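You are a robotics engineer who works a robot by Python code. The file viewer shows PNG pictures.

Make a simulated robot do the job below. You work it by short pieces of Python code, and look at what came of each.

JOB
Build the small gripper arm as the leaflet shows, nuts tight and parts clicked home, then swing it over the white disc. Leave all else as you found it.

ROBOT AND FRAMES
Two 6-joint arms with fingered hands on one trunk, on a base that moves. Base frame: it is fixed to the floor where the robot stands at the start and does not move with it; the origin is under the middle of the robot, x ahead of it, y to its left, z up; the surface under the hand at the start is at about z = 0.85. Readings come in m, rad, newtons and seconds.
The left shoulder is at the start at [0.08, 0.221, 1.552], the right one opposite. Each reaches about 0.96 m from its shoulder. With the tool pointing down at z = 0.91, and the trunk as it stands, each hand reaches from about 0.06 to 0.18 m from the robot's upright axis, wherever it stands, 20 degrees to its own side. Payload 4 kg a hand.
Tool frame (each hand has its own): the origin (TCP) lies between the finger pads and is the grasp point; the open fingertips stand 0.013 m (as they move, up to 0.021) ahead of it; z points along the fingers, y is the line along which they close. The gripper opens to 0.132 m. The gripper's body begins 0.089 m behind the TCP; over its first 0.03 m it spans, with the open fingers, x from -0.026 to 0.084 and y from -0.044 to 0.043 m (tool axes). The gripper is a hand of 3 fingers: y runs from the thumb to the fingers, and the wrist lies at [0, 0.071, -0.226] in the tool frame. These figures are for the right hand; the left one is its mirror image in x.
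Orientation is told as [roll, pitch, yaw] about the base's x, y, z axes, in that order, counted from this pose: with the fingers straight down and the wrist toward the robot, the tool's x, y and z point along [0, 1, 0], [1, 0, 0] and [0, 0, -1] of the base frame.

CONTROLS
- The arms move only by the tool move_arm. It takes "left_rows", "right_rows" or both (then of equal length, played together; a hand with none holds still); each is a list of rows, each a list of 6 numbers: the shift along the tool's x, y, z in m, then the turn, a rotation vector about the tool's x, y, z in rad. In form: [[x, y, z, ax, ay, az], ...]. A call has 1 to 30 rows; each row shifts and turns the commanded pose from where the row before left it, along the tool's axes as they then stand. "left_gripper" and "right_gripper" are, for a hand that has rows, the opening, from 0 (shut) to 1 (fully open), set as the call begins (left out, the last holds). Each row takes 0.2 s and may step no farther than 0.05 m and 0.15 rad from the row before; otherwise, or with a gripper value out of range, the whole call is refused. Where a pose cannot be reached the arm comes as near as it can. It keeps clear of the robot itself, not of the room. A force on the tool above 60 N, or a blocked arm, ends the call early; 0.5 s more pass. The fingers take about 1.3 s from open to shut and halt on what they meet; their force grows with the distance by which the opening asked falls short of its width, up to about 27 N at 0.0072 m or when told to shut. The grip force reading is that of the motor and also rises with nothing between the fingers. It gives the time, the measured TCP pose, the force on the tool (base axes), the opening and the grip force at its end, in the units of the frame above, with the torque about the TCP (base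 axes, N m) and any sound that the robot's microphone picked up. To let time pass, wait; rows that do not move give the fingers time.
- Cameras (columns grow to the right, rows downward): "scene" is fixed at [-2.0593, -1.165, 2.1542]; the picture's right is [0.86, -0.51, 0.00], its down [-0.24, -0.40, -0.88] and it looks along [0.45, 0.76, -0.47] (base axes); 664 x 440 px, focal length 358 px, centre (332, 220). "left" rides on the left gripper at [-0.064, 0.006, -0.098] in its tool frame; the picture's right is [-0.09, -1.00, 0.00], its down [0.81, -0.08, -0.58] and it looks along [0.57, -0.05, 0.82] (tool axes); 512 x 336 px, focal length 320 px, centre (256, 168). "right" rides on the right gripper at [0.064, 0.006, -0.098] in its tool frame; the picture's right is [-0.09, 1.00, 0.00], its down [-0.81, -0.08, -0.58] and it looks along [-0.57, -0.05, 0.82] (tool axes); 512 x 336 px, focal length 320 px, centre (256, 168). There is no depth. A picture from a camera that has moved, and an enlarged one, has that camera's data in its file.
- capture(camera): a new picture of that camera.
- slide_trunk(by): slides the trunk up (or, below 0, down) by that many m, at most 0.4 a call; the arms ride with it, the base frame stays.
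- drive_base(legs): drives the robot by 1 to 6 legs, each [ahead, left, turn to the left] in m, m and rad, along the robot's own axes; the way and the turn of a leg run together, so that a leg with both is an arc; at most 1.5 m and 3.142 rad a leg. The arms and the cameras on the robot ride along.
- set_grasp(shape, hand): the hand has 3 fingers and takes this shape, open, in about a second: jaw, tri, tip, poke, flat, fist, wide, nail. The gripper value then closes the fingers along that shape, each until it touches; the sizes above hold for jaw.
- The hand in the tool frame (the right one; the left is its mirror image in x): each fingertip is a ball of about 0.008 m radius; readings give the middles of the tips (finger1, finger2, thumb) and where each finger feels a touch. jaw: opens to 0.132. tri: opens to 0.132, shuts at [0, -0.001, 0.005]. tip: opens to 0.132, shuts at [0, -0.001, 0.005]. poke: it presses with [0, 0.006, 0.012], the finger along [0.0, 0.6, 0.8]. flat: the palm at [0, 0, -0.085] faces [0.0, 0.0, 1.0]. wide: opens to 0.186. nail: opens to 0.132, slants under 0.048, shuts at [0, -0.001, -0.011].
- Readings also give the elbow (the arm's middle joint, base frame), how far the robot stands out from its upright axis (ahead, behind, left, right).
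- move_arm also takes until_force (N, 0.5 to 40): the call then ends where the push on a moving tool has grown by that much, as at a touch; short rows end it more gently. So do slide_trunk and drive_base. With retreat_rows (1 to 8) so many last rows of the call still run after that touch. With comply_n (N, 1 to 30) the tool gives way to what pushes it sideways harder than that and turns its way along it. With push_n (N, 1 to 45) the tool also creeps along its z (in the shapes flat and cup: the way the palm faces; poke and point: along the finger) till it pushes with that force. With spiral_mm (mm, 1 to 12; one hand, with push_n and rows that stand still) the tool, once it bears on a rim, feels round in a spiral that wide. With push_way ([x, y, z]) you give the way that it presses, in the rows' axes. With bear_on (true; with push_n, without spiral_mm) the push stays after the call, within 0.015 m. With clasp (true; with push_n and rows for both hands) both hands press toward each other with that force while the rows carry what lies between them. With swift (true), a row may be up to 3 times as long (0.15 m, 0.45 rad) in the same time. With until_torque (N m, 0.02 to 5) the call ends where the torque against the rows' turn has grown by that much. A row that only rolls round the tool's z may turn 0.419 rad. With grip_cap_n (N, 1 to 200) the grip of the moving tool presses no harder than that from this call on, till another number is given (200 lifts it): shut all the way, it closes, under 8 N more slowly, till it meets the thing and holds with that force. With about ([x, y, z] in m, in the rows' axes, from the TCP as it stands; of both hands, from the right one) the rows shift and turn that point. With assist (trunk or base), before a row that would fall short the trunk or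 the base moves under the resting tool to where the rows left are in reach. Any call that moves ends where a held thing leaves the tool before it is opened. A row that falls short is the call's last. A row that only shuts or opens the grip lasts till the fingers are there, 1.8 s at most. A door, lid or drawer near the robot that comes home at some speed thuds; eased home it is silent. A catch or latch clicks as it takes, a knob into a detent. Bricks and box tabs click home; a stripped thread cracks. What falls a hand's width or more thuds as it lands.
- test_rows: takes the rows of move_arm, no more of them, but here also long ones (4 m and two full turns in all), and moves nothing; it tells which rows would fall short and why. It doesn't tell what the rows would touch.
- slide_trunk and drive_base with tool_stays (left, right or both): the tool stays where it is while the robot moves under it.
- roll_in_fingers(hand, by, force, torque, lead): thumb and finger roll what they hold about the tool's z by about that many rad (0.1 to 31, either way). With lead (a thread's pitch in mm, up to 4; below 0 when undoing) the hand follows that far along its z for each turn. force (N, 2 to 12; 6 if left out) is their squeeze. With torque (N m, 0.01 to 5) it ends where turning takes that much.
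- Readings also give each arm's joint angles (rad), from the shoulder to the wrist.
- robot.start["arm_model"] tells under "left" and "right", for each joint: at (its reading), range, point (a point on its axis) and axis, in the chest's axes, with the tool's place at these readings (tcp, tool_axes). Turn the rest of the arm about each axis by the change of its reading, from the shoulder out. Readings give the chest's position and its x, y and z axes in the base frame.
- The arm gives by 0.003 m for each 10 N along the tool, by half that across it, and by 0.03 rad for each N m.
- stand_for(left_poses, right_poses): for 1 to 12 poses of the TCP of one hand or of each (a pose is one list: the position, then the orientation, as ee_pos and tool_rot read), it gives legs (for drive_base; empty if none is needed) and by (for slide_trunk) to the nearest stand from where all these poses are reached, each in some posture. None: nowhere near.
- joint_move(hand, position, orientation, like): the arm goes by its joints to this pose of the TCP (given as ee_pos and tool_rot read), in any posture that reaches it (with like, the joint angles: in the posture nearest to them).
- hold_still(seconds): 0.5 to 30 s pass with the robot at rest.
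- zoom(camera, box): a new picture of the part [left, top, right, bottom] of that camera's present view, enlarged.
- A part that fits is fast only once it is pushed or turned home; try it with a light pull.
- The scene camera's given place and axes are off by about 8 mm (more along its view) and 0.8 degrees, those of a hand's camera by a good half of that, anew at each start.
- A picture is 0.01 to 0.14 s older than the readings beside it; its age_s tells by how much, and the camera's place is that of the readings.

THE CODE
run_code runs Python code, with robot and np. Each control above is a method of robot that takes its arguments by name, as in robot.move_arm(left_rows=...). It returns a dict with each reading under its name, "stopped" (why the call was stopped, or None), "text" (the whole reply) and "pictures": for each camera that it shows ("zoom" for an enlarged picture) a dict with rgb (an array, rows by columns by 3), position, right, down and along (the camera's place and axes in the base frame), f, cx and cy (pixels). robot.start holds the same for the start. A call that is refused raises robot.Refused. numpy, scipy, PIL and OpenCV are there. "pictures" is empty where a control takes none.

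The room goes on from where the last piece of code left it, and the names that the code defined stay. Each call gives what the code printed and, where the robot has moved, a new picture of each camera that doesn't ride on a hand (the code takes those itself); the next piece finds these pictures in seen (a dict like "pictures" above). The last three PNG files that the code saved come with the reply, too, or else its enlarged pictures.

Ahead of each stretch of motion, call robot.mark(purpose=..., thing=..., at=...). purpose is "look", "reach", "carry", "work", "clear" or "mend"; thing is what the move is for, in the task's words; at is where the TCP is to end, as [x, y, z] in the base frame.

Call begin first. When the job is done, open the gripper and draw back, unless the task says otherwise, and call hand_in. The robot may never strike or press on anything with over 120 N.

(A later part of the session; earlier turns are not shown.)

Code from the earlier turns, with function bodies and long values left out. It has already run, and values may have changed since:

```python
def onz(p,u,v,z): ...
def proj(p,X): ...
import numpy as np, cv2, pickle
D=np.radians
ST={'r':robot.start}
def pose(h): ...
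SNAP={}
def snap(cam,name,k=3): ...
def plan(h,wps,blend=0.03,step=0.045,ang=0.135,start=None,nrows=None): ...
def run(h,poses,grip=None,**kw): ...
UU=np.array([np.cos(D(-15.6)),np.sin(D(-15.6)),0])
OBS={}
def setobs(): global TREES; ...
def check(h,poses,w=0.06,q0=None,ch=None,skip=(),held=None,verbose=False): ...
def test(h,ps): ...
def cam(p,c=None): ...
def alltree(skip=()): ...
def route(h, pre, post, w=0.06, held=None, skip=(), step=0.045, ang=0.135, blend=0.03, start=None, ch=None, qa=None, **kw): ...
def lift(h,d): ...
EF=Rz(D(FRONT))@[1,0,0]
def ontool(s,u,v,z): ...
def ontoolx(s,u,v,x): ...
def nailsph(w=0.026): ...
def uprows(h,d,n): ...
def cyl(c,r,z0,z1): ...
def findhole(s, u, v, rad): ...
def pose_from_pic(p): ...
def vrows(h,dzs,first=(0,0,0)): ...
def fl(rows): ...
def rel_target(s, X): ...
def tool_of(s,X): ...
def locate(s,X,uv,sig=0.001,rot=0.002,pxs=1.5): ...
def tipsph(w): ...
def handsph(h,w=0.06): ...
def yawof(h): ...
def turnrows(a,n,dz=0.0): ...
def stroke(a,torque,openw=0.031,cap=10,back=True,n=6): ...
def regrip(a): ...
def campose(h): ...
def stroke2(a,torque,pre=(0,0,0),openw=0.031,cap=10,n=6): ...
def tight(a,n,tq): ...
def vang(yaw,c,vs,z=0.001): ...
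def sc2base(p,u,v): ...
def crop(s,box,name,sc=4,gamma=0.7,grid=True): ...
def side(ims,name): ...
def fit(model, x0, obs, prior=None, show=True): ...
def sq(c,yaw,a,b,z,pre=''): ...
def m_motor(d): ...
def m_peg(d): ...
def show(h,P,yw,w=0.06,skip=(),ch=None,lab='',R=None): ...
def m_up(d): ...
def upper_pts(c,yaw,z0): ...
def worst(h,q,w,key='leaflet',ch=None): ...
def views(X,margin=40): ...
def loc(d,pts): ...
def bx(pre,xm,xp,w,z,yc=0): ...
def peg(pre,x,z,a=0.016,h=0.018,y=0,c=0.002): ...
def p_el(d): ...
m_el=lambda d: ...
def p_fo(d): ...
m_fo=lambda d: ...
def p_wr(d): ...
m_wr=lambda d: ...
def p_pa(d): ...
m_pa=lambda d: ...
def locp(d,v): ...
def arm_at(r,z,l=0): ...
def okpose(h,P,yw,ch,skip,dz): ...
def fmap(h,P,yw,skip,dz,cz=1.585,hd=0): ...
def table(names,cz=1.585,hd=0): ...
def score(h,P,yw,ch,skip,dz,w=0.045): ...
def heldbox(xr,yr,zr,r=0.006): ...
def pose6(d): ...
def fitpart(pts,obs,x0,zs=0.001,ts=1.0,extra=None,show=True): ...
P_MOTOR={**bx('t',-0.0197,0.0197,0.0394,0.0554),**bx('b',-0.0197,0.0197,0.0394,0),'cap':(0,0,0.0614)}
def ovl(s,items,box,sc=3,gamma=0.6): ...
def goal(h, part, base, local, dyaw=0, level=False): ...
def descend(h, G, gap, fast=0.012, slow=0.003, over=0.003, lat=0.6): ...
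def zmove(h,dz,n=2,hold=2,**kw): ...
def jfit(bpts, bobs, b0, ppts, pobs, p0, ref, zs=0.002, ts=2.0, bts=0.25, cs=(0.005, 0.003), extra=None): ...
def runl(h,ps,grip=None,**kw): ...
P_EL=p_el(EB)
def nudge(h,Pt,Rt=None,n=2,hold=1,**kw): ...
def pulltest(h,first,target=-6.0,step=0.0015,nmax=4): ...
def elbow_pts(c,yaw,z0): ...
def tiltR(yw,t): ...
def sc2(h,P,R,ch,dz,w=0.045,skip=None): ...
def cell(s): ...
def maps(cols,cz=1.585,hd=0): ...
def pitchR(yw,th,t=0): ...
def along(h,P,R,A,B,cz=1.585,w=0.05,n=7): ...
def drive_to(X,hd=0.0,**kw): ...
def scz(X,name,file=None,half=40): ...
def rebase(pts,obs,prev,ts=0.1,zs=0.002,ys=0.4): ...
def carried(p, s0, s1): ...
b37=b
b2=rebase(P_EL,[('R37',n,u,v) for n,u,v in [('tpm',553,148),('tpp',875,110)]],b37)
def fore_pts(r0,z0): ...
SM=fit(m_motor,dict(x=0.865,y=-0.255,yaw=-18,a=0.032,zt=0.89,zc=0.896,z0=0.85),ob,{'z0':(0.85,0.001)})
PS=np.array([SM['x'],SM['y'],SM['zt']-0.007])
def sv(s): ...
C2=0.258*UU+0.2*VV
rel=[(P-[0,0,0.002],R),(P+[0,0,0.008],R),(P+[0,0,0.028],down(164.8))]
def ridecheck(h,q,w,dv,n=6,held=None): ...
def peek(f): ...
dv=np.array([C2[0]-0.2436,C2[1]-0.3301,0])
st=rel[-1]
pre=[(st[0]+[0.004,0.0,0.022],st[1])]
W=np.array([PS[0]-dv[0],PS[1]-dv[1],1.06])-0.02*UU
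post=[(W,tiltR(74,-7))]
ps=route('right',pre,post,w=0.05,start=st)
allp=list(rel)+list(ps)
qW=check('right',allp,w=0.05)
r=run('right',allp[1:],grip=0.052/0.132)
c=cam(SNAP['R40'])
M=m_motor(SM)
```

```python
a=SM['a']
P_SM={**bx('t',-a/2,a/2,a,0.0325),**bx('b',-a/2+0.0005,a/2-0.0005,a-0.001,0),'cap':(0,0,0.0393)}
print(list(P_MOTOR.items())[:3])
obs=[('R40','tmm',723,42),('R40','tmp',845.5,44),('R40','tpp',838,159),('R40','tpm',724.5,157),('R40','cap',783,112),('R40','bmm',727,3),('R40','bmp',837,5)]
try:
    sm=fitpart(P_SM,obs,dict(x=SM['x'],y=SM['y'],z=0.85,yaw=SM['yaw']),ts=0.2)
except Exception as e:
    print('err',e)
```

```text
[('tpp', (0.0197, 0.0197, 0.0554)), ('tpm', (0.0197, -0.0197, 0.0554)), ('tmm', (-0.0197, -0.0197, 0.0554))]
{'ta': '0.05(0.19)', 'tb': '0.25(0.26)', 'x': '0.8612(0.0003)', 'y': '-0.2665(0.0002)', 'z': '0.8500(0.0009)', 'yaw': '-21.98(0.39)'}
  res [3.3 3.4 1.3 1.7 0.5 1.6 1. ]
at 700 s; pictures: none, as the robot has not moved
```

```python
ywS=sm['yaw']+90
RS=tiltR(ywS,-7)
G=np.array([sm['x'],sm['y'],0.8753])
Hh=G-0.045*RS[:,2]
ps=plan('right',[(G-0.09*RS[:,2],RS),(Hh,RS)],step=0.035)
check('right',ps,w=0.052)
r=run('right',ps)
snap('right','R41')
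c=cam(SNAP['R41'])
o,Rm=pose6(sm)
for k,v in P_SM.items(): print(k,np.round(proj(c,o+Rm@np.array(v)),1))
```

```text
right: 6 rows, ikerr 0.0000, margin 0.29 @0, clear 0.023 smotor @5, dq 0.11
  > right joints allow a turn about the tool's z of: [4.538, -1.571]
 t=701.5 right pos [0.8563, -0.2646, 0.9198] rpy [-6.8  0.1 68.2] F [-0.5, -0.1, 0.4] M [0.0, 0.03, 0.02] w 0.0515 gf 0.0
tpp [867.7 426.7]
tpm [676.9 441.6]
tmm [642.4 270.9]
tmp [862.7 251.5]
tc [762.5 354. ]
bpp [850.4 319. ]
bpm [689.5 332.7]
bmm [662.7 178. ]
bmp [844.1 161. ]
bc [761.7 252.4]
cap [762.7 379.5]
at 702 s; pictures: scene, R41.png
```

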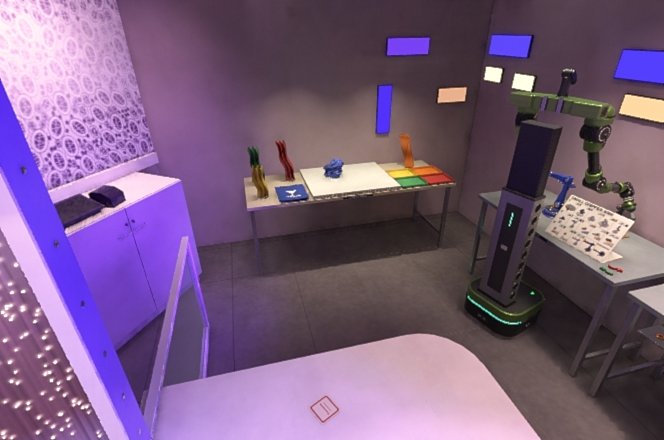

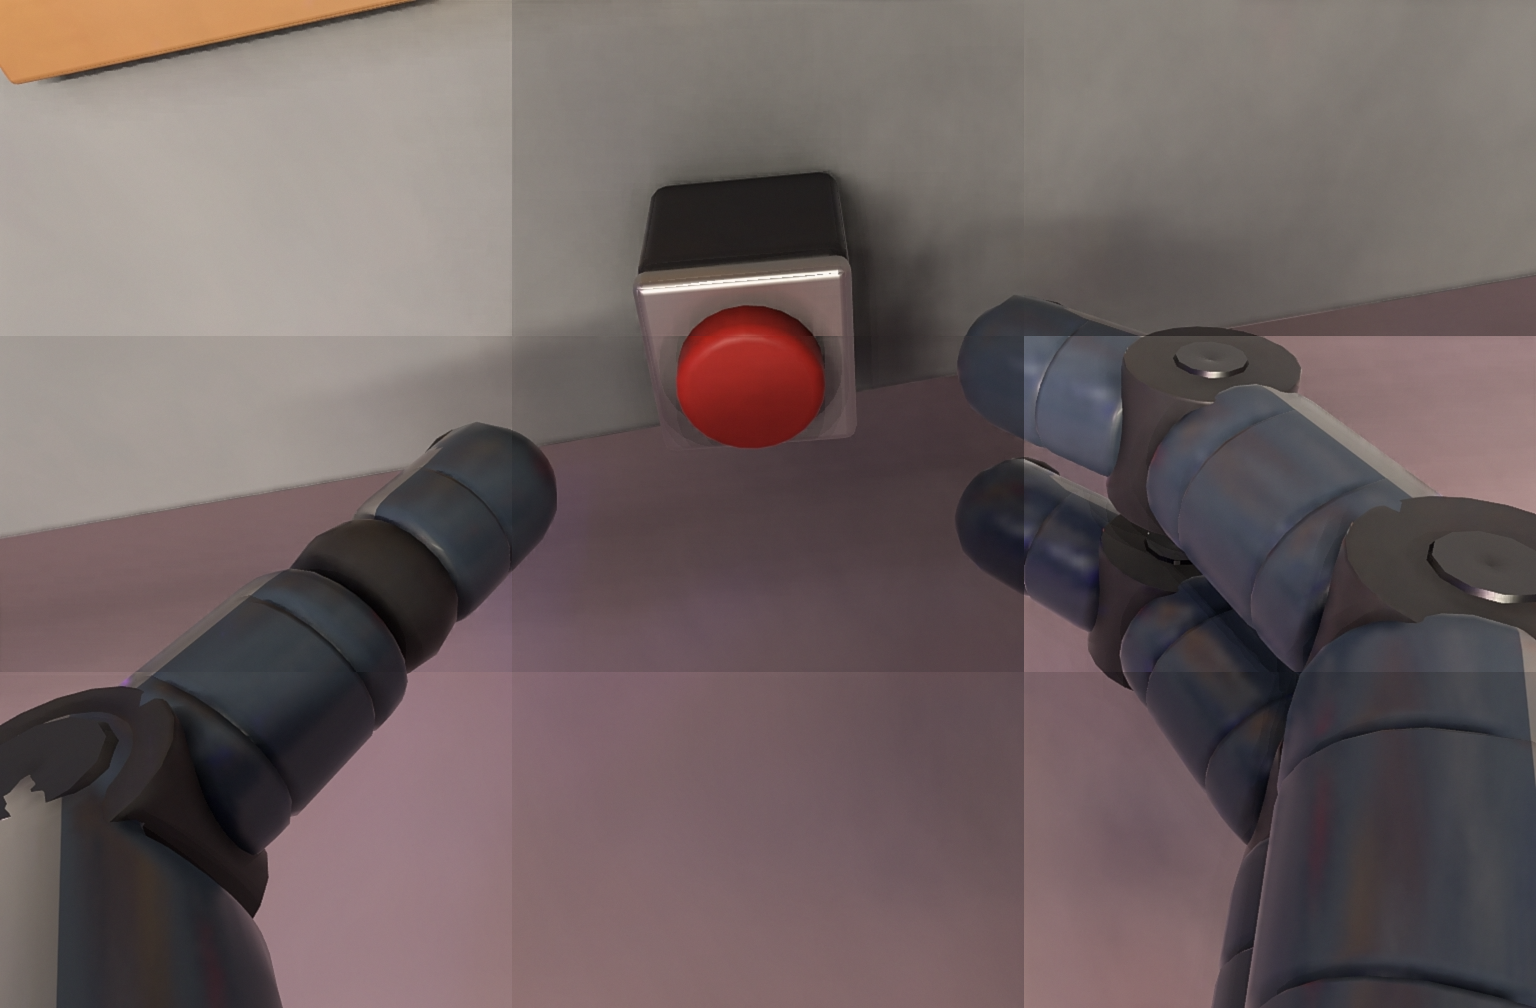

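```python
obs=[('R41','tmm',632,284),('R41','tmp',853,264),('R41','tpp',857,436),('R41','tpm',666,451),('R41','cap',751,390),('R41','bmm',651,187),('R41','bmp',835,170)]
sm=fitpart(P_SM,obs,dict(sm),ts=0.2)
print(sm)
# drum geometry of the elbow relative to the rear peg
print({k:np.round(P_EL[k],4) for k in P_EL if k in ('tpp','tmm','dr','dl','rbc','rtc','ppp','pmm')})
print(b2, b37)
```

```text
{'ta': '0.01(0.17)', 'tb': '0.49(0.21)', 'x': '0.8614(0.0002)', 'y': '-0.2686(0.0002)', 'z': '0.8510(0.0004)', 'yaw': '-22.27(0.23)'}
  res [2.  1.4 0.7 0.5 1.  1.8 1. ]
{'ta': np.float64(0.013375403987282097), 'tb': np.float64(0.4853551080625882), 'x': np.float64(0.861387633741722), 'y': np.float64(-0.26858066152436094), 'z': np.float64(0.8509968436271774), 'yaw': np.float64(-22.2734406629303)}
{'tpp': array([0.0195, 0.0175, 0.0603]), 'tmm': array([-0.0195, -0.0175,  0.0603]), 'ppp': array([0.0659, 0.0178, 0.0113]), 'pmm': array([-0.0608, -0.0178,  0.0113]), 'rbc': array([-0.0439,  0.    ,  0.0113]), 'rtc': array([-0.0439,  0.    ,  0.0293]), 'dr': array([ 0.    , -0.0208,  0.0384]), 'dl': array([0.    , 0.0208, 0.0384])}
{'ta': np.float64(-0.8510639961491304), 'tb': np.float64(0.0869508191939803), 'x': np.float64(0.690530257303086), 'y': np.float64(0.09712247803618311), 'z': np.float64(1.1057219128484597), 'yaw': np.float64(75.22184518789516)} {'x': np.float64(0.6906280298015065), 'y': np.float64(0.09756188161121004), 'z': np.float64(1.1032692423243795), 'yaw': np.float64(75.02035280574736), 'ta': np.float64(-0.8517377510802242), 'tb': np.float64(0.09095723816923205)}
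at 702 s; pictures: none, as the robot has not moved
```

View /workdir/runs/start0/R38.png

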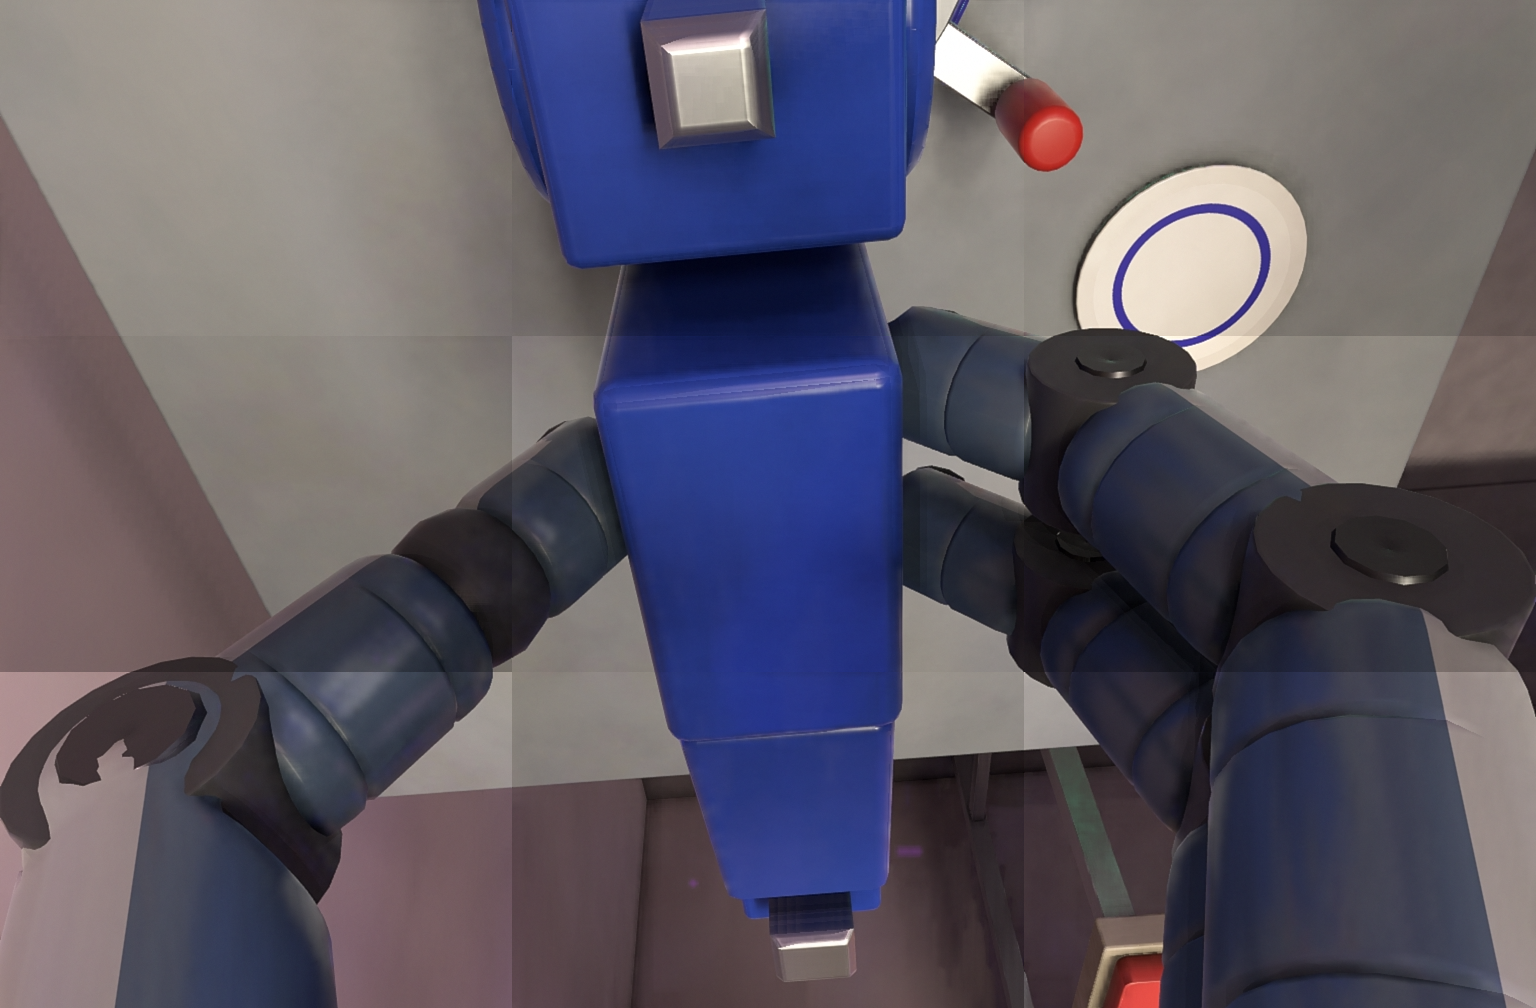

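```python
ywS=sm['yaw']+90
RS=tiltR(ywS,-7)
o,Rm=pose6(sm)
G=np.array([sm['x'],sm['y'],0.8758])-0.0012*np.array([np.cos(D*sm['yaw']),np.sin(D*sm['yaw']),0])
ps=plan('right',[(G-0.022*RS[:,2],RS),(G,RS)],step=0.014,blend=0.01)
r=run('right',ps,until_force=8)
print(G)
snap('right','R42')
c=cam(SNAP['R42'])
for k,v in P_SM.items(): print(k,np.round(proj(c,o+Rm@np.array(v)),1))
```

```text
Traceback (most recent call last):
  File "code226", line 5, in <module>
    G=np.array([sm['x'],sm['y'],0.8758])-0.0012*np.array([np.cos(D*sm['yaw']),np.sin(D*sm['yaw']),0])
                                                                 ~^~~~~~~~~~
TypeError: unsupported operand type(s) for *: 'numpy.ufunc' and 'float'
at 702 s; pictures: none, as the robot has not moved
```

```python
def dirv(a): return np.array([np.cos(np.radians(a)),np.sin(np.radians(a)),0.0])
G=np.array([sm['x'],sm['y'],0.8758])-0.0012*dirv(sm['yaw'])
ps=plan('right',[(G-0.022*RS[:,2],RS),(G,RS)],step=0.014,blend=0.01)
r=run('right',ps,until_force=8)
print(G)
snap('right','R42')
c=cam(SNAP['R42'])
for k,v in P_SM.items(): print(k,np.round(proj(c,o+Rm@np.array(v)),1))
```

```text
> right joints allow a turn about the tool's z of: [0.873, -1.571]
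 t=703.8 right pos [0.8617, -0.2681, 0.8748] rpy [-7.3  0.2 67.7] F [-0.5, -0.1, 0.5] M [0.01, -0.01, -0.01] w 0.0515 gf 0.1
[ 0.8603 -0.2681  0.8758]
tpp [889.4 621.4]
tpm [641.2 638.3]
tmm [586.3 449.3]
tmp [887.5 425.3]
tc [751.4 543. ]
bpp [863.8 452.9]
bpm [662.  468.7]
bmm [622.4 292.2]
bmp [858.  271.3]
bc [751.7 378.3]
cap [751.3 586.7]
at 704 s; pictures: scene, R42.png
```

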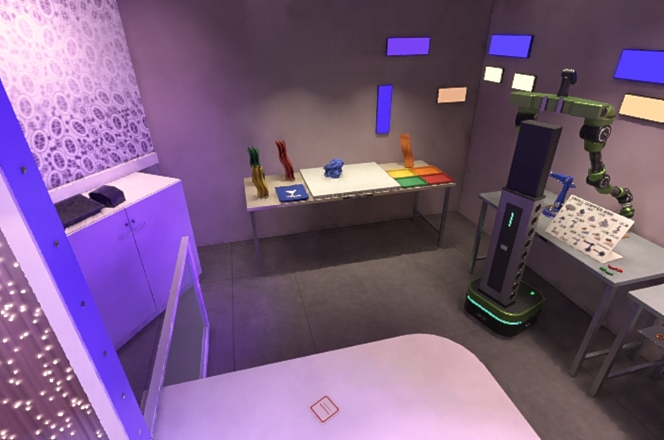

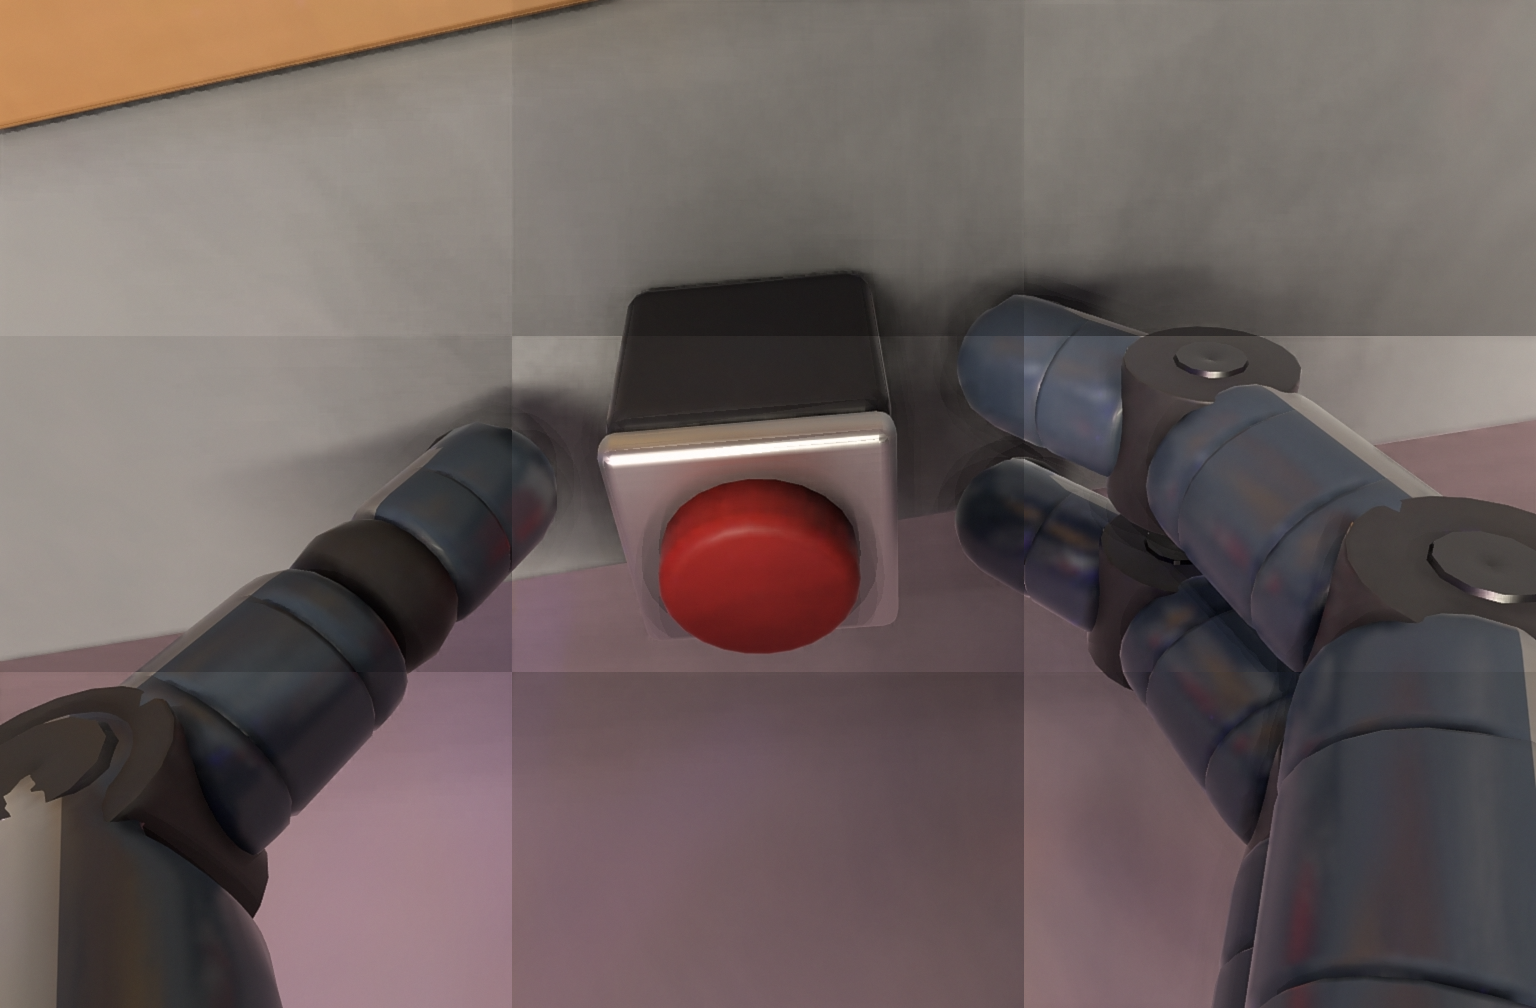

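```python
P,R=pose('right')
Pt=P-0.0016*dirv(sm['yaw'])+0.0008*dirv(sm['yaw']+90)
r=run('right',[(Pt,R)]*4,grip=0.0)
print(ST['r']['right_touch'],ST['r']['right_fingertips'])
snap('right','R43')
```

```text
> right joints allow a turn about the tool's z of: [0.873, -1.571]
 t=705.1 right pos [0.8603, -0.2671, 0.8746] rpy [-7.3  0.2 67.7] F [-0.7, 0.2, -0.2] M [0.0, 0.0, -0.02] w 0.0281 gf 26.8
    {'right_mean force': [0.15, 0.0, 0.16], 'right_touch': [[0.0129, 0.0152, 0.0051], [-0.012, 0.0158, 0.0047], [0.0003, -0.0165, 0.0044]]}
[[0.0129, 0.0152, 0.0051], [-0.012, 0.0158, 0.0047], [0.0003, -0.0165, 0.0044]] [[0.0126, 0.0211, 0.0048], [-0.0118, 0.0218, 0.0057], [-0.0001, -0.0233, 0.0042]]
at 705 s; pictures: scene, R43.png
```

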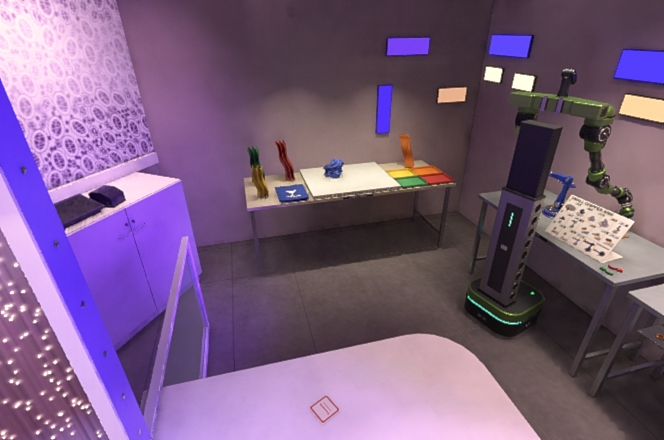

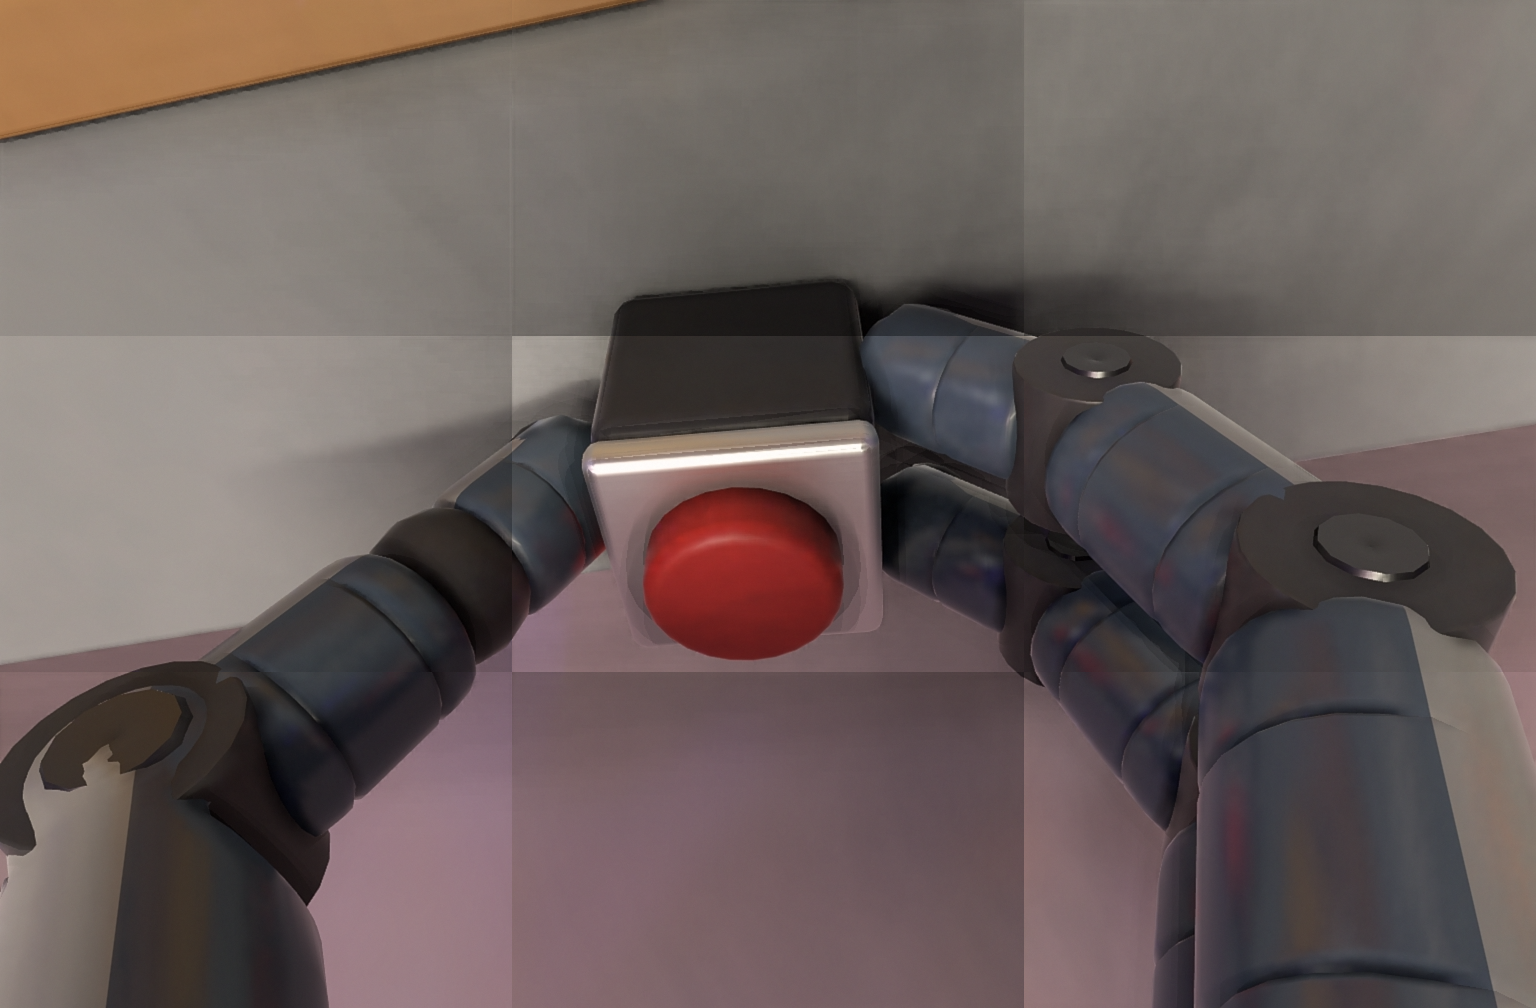

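```python
obs=[('R43','tmm',581,462),('R43','tmp',880,437),('R43','tpp',883,630),('R43','tpm',635,647),('R43','cap',744,597),('R43','bmm',617,299),('R43','bmp',854,278)]
sm=fitpart(P_SM,obs,dict(sm),ts=1.0)
elb=dict(b2); elb['z']=1.1025
G,RG=goal('right',sm,elb,(-0.0439,0,0.0113),level=True)
print(G,RG, pose('right')[0])
OBS.pop('smotor',None); setobs()
held=heldbox((-0.017,0.016),(-0.016,0.016),(-0.014,0.025))
P,R=pose('right')
pre=[(P-0.03*R[:,2],R)]
post=[(G+[0,0,0.062]-0.02*EF,RG),(G+[0,0,0.053],RG)]
ps=route('right',pre,post,w=0.03,held=held)
check('right',ps,w=0.03,held=held,verbose=True); test('right',ps)
```

```text
{'ta': '0.53(0.22)', 'tb': '0.85(0.22)', 'x': '0.8616(0.0002)', 'y': '-0.2676(0.0001)', 'z': '0.8519(0.0002)', 'yaw': '-22.44(0.22)'}
  res [2.2 0.9 0.5 1.2 0.7 0.2 1.3]
[0.6789 0.0531 1.1372] [[-0.2499 -0.9674  0.0423]
 [-0.9574  0.2534  0.1385]
 [-0.1447 -0.0059 -0.9895]] [ 0.8603 -0.2671  0.8746]
0 [ 0.8574 -0.2607  0.8995] [ 0.19  0.33  0.    1.02 -0.72 -1.43 -1.19] m0.58 c0.035 wall e0.0000
1 [ 0.852  -0.2313  0.9318] [ 0.14  0.24  0.    1.24 -0.7  -1.49 -1.32] m0.51 c0.048 leaflet e0.0000
2 [ 0.8457 -0.2026  0.9571] [ 0.09  0.19  0.    1.38 -0.69 -1.54 -1.46] m0.47 c0.041 leaflet e0.0000
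3 [ 0.8409 -0.1807  0.9771] [ 0.04  0.18  0.    1.46 -0.69 -1.58 -1.59] m0.43 c0.041 leaflet e0.0000
4 [ 0.8381 -0.1623  0.9937] [-0.    0.18  0.    1.5  -0.69 -1.61 -1.72] m0.40 c0.044 leaflet e0.0000
5 [ 0.8368 -0.1447  1.009 ] [-0.04  0.2   0.    1.52 -0.69 -1.64 -1.84] m0.37 c0.048 leaflet e0.0000
6 [ 0.8356 -0.126   1.0245] [-0.08  0.21  0.    1.55 -0.69 -1.66 -1.96] m0.35 c0.051 leaflet e0.0000
7 [ 0.833  -0.1046  1.041 ] [-0.13  0.22  0.    1.59 -0.67 -1.68 -2.08] m0.33 c0.051 leaflet e0.0000
8 [ 0.8265 -0.0803  1.0588] [-0.18  0.21  0.    1.66 -0.65 -1.7  -2.18] m0.31 c0.051 leaflet e0.0000
9 [ 0.8145 -0.0543  1.0777] [-0.24  0.18  0.    1.76 -0.62 -1.71 -2.27] m0.30 c0.050 leaflet e0.0000
10 [ 0.7961 -0.0292  1.098 ] [-0.29  0.13  0.    1.89 -0.58 -1.72 -2.34] m0.29 c0.051 leaflet e0.0000
11 [ 0.7717 -0.0069  1.12  ] [-0.35  0.07  0.    2.04 -0.53 -1.73 -2.4 ] m0.28 c0.052 elbow e0.0000
12 [0.742  0.0113 1.1444] [-0.4  -0.    0.    2.2  -0.48 -1.73 -2.45] m0.28 c0.029 elbow e0.0000
13 [0.709  0.0245 1.1708] [-0.45 -0.08  0.    2.36 -0.43 -1.73 -2.48] m0.20 c0.024 elbow e0.0000
14 [0.681  0.0374 1.1919] [-0.51 -0.14  0.    2.48 -0.4  -1.73 -2.49] m0.08 c0.026 elbow e0.0000
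15 [0.6789 0.0531 1.1902] [-0.56 -0.14  0.    2.47 -0.42 -1.72 -2.46] m0.09 c0.012 elbow e0.0000
right: 16 rows, ikerr 0.0000, margin 0.08 @14, clear 0.012 elbow @15, dq 0.22
  test: every row is in reach
at 705 s; pictures: scene
```

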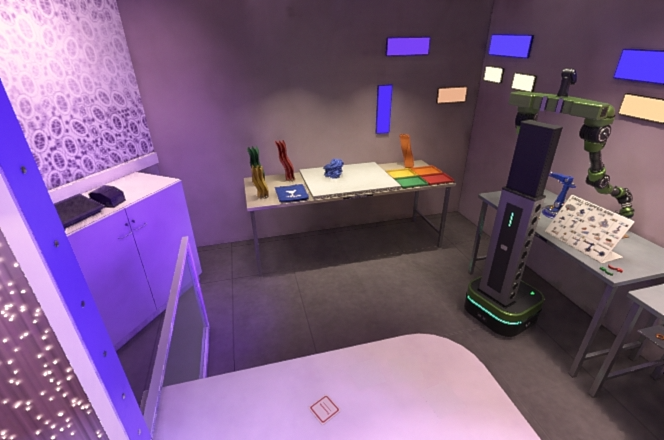

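```python
pre=[(P-0.015*R[:,2],R),(P-0.04*R[:,2],R)]
post=[(G+[0,0,0.05]-0.03*EF,RG),(G+[0,0,0.052],RG)]
ps=route('right',pre,post,w=0.03,held=held)
check('right',ps,w=0.03,held=held)
robot.mark(purpose='carry',thing='small motor',at=[float(v) for v in G])
r=run('right',ps)
snap('right','R44')
```

```text
right: 16 rows, ikerr 0.0000, margin 0.07 @14, clear 0.011 elbow @15, dq 0.23
  > right joints allow a turn about the tool's z of: [0.524, -0.524]
 t=709.6 right pos [0.6802, 0.0549, 1.1919] rpy [ -8.5   0.2 165. ] F [-0.7, -0.5, -0.7] M [0.0, 0.01, -0.02] w 0.0287 gf 27.1
    {'right_touch': [[0.0119, 0.0153, 0.0047], [-0.0113, 0.0154, 0.0052], [0.0007, -0.016, 0.003]]}
at 710 s; pictures: scene, R44.png
```

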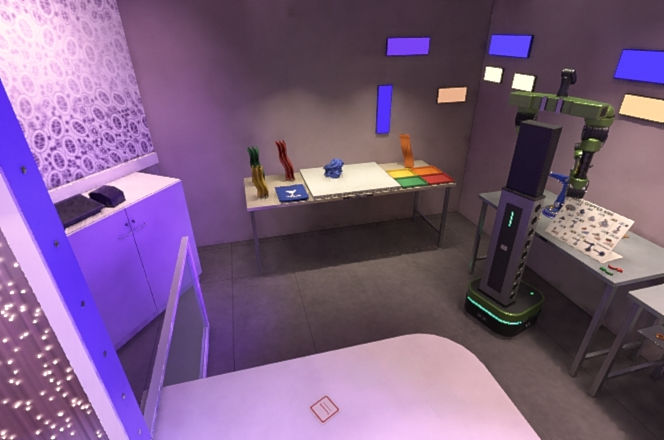

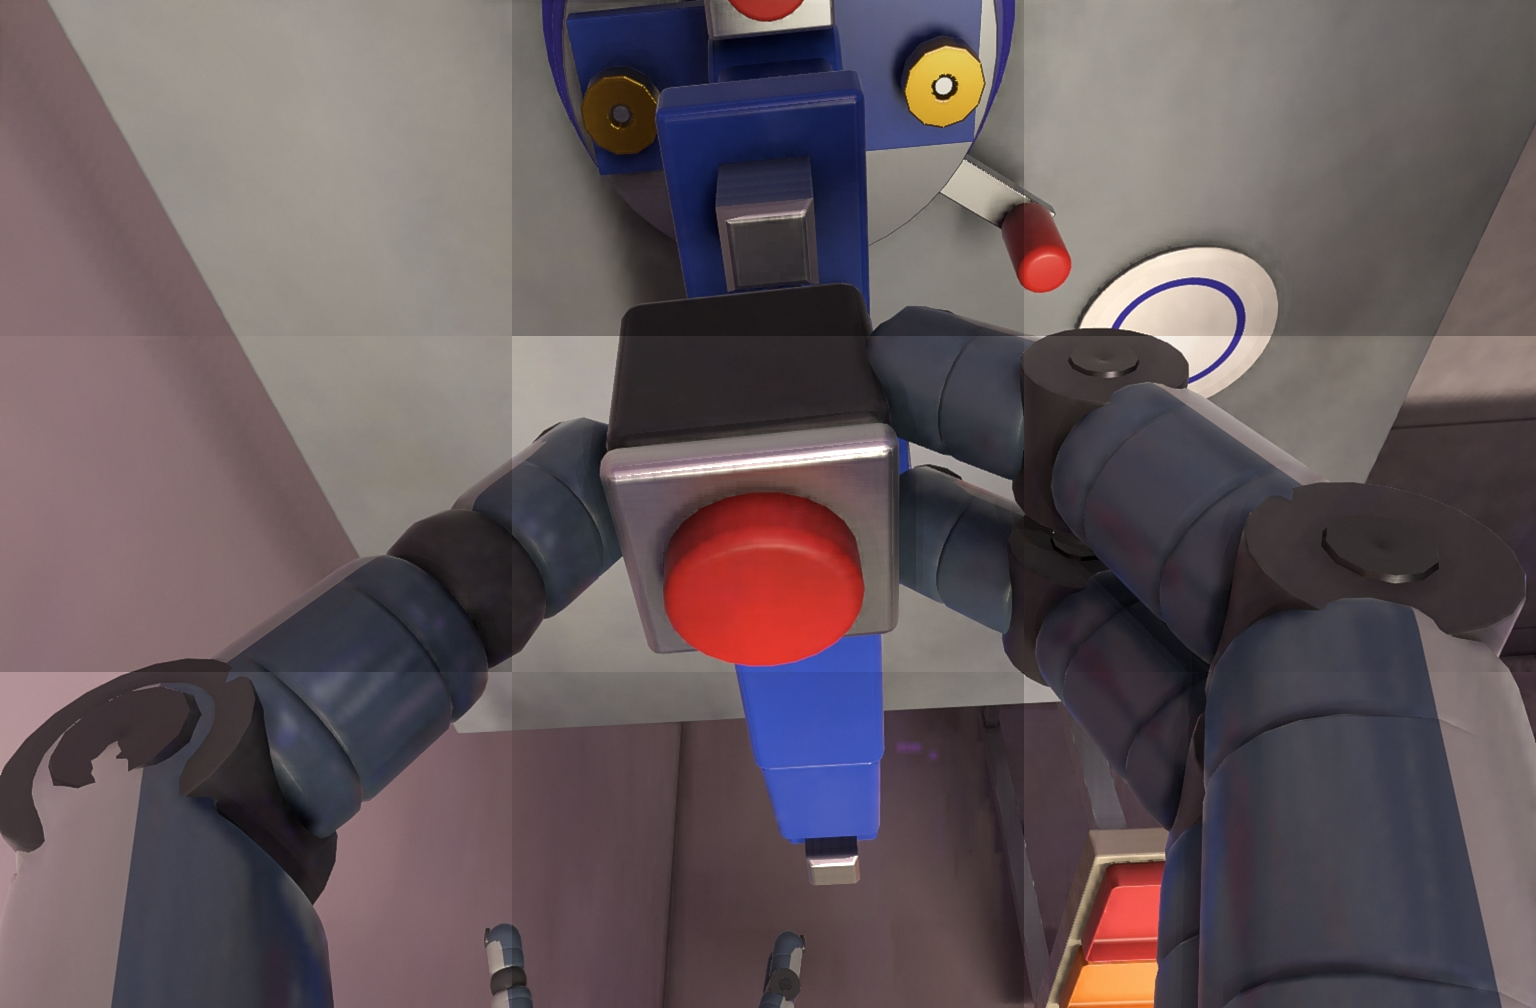

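```python
crop('R44',(630,50,900,330),'a.png',sc=4)
crop('R44',(580,270,930,690),'b.png',sc=3,gamma=0.5)
c=cam(SNAP['R44']); o,Rm=pose6(elb)
for k in ['pmm','pmp','qmm','qmp','rbmm','rbmp','rsmm','rsmp','rtmm','rtmp','rtpp','rtpm']:
    if k in P_EL: print(k,np.round(proj(c,o+Rm@np.array(P_EL[k])),1))
print([k for k in P_EL])
```

```text
pmm [653.  114.7]
pmp [861.9  93.1]
rbmm [717.1 158.6]
rbmp [807.4 149.6]
rsmm [714.4 202.3]
rsmp [811.2 192.9]
rtmm [727.7 218.2]
rtmp [800.4 211.2]
rtpp [805.5 275.1]
rtpm [736.6 281.4]
['tpp', 'tpm', 'tmm', 'tmp', 'tc', 'ppp', 'ppm', 'pmm', 'pmp', 'pc', 'bpp', 'bpm', 'bmm', 'bmp', 'bc', 'fbpp', 'fbpm', 'fbmm', 'fbmp', 'fbc', 'fspp', 'fspm', 'fsmm', 'fsmp', 'fsc', 'ftpp', 'ftpm', 'ftmm', 'ftmp', 'ftc', 'rbpp', 'rbpm', 'rbmm', 'rbmp', 'rbc', 'rspp', 'rspm', 'rsmm', 'rsmp', 'rsc', 'rtpp', 'rtpm', 'rtmm', 'rtmp', 'rtc', 'lbpp', 'lbpm', 'lbmm', 'lbmp', 'lbc', 'lspp', 'lspm', 'lsmm', 'lsmp', 'lsc', 'ltpp', 'ltpm', 'ltmm', 'ltmp', 'ltc', 'dr', 'dl']
at 710 s; pictures: a.png, b.png
```

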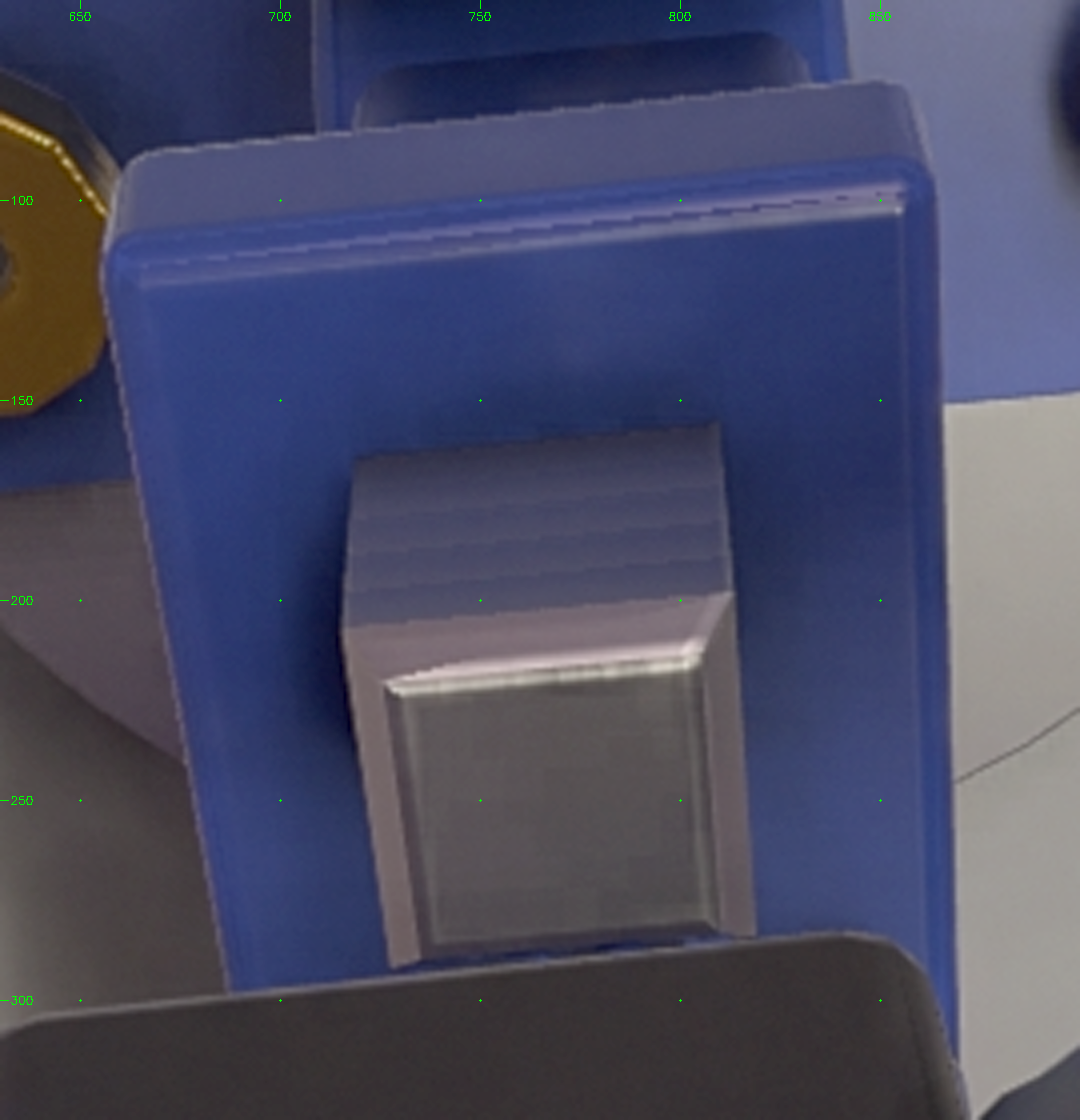

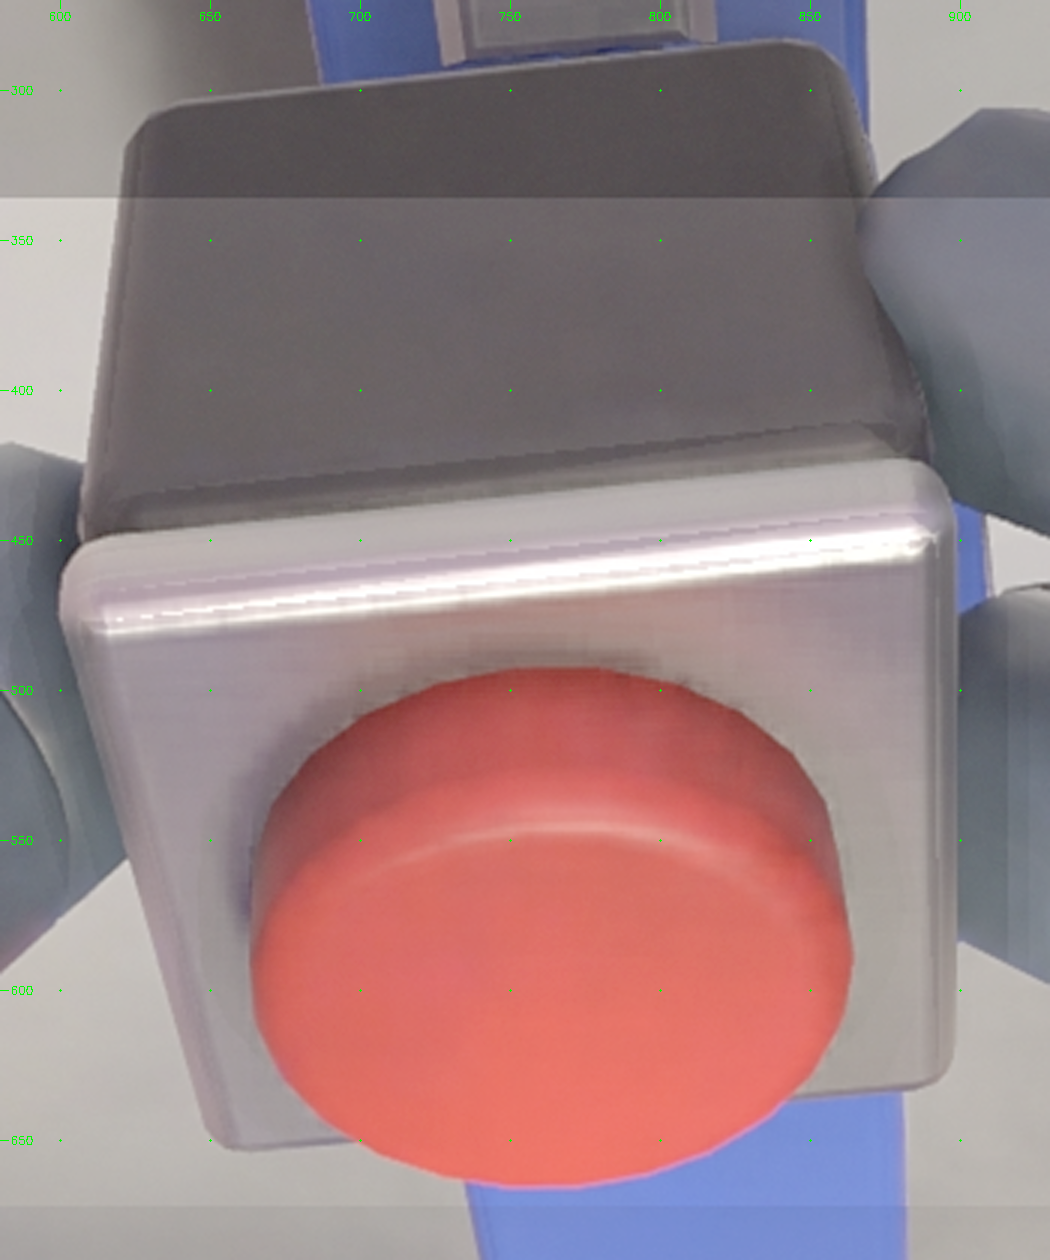

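```python
bobs=[('R44',k,u,v) for k,u,v in [('pmm',655,119),('pmp',864,97),('rbmm',718.8,164.5),('rbmp',809.7,155.7),('rsmm',715.8,207.5),('rsmp',813.3,198),('rtmm',728,223),('rtmp',804,215),('rtpp',809,279),('rtpm',736,286)]]
pobs=[('R44',k,u,v) for k,u,v in [('tmm',598,469),('tmp',898,441),('tpp',897,633),('tpm',651,655),('cap',764,602),('bmm',624,306),('bmp',862,281)]]
p0=carried(sm,'R43','R44'); print(p0)
res=jfit(P_EL,bobs,elb,P_SM,pobs,p0,'R44')
print(len(res))
b44,p44=res[:2]
G,RG=goal('right',p44,b44,(-0.0439,0,0.0113),level=True)
print(G,RG,G-pose('right')[0])
```

```text
{'x': np.float64(0.6824453121640339), 'y': np.float64(0.054399370137499924), 'z': np.float64(1.170203332212403), 'yaw': np.float64(74.8611623783305), 'ta': np.float64(0.14783344820007582), 'tb': np.float64(-0.23374624346316972)}
base {'x': 0.6902, 'y': 0.0978, 'z': 1.1044, 'yaw': 75.3758, 'ta': -0.0329, 'tb': 0.0078} [0.8 0.8 0.7 1.  0.8 0.8 1.4 1.8 1.7 2.3]
part {'x': 0.6816, 'y': 0.0552, 'z': 1.1708, 'yaw': 74.8426, 'ta': -0.2567, 'tb': -1.754} [1.  1.1 1.7 1.6 1.  0.7 1.6]
part in base frame [-0.0435 -0.0024  0.0663] +- [0.0004 0.0004 0.0007] cam corr [] {}
3
[0.6784 0.055  1.1369] [[-0.2508 -0.968   0.0103]
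 [-0.9573  0.2496  0.146 ]
 [-0.1439  0.0267 -0.9892]] [-0.0018  0.0001 -0.055 ]
at 710 s; pictures: none, as the robot has not moved
```

```python
dd=descend('right',(G,RG),0.0235)
print(type(dd),len(dd),[len(x) for x in dd])
p1,p2=dd
for P_,R_ in p1: print(P_)
r=run('right',p1,until_force=6)
snap('right','R45')
```

```text
<class 'tuple'> 2 [3, 9]
[0.6792 0.055  1.1814]
[0.6784 0.055  1.1709]
[0.6784 0.055  1.1604]
  > right joints allow a turn about the tool's z of: [0.524, -0.524]
 t=711.3 right pos [0.676, 0.0536, 1.1604] rpy [ -8.4  -1.3 165.8] F [0.5, -0.8, -1.0] M [0.05, 0.02, -0.03] w 0.0287 gf 27.4
    {'right_touch': [[0.0123, 0.0162, 0.0049], [-0.0117, 0.0161, 0.0052], [-0.0004, -0.0161, 0.0036]]}
at 711 s; pictures: scene, R45.png
```

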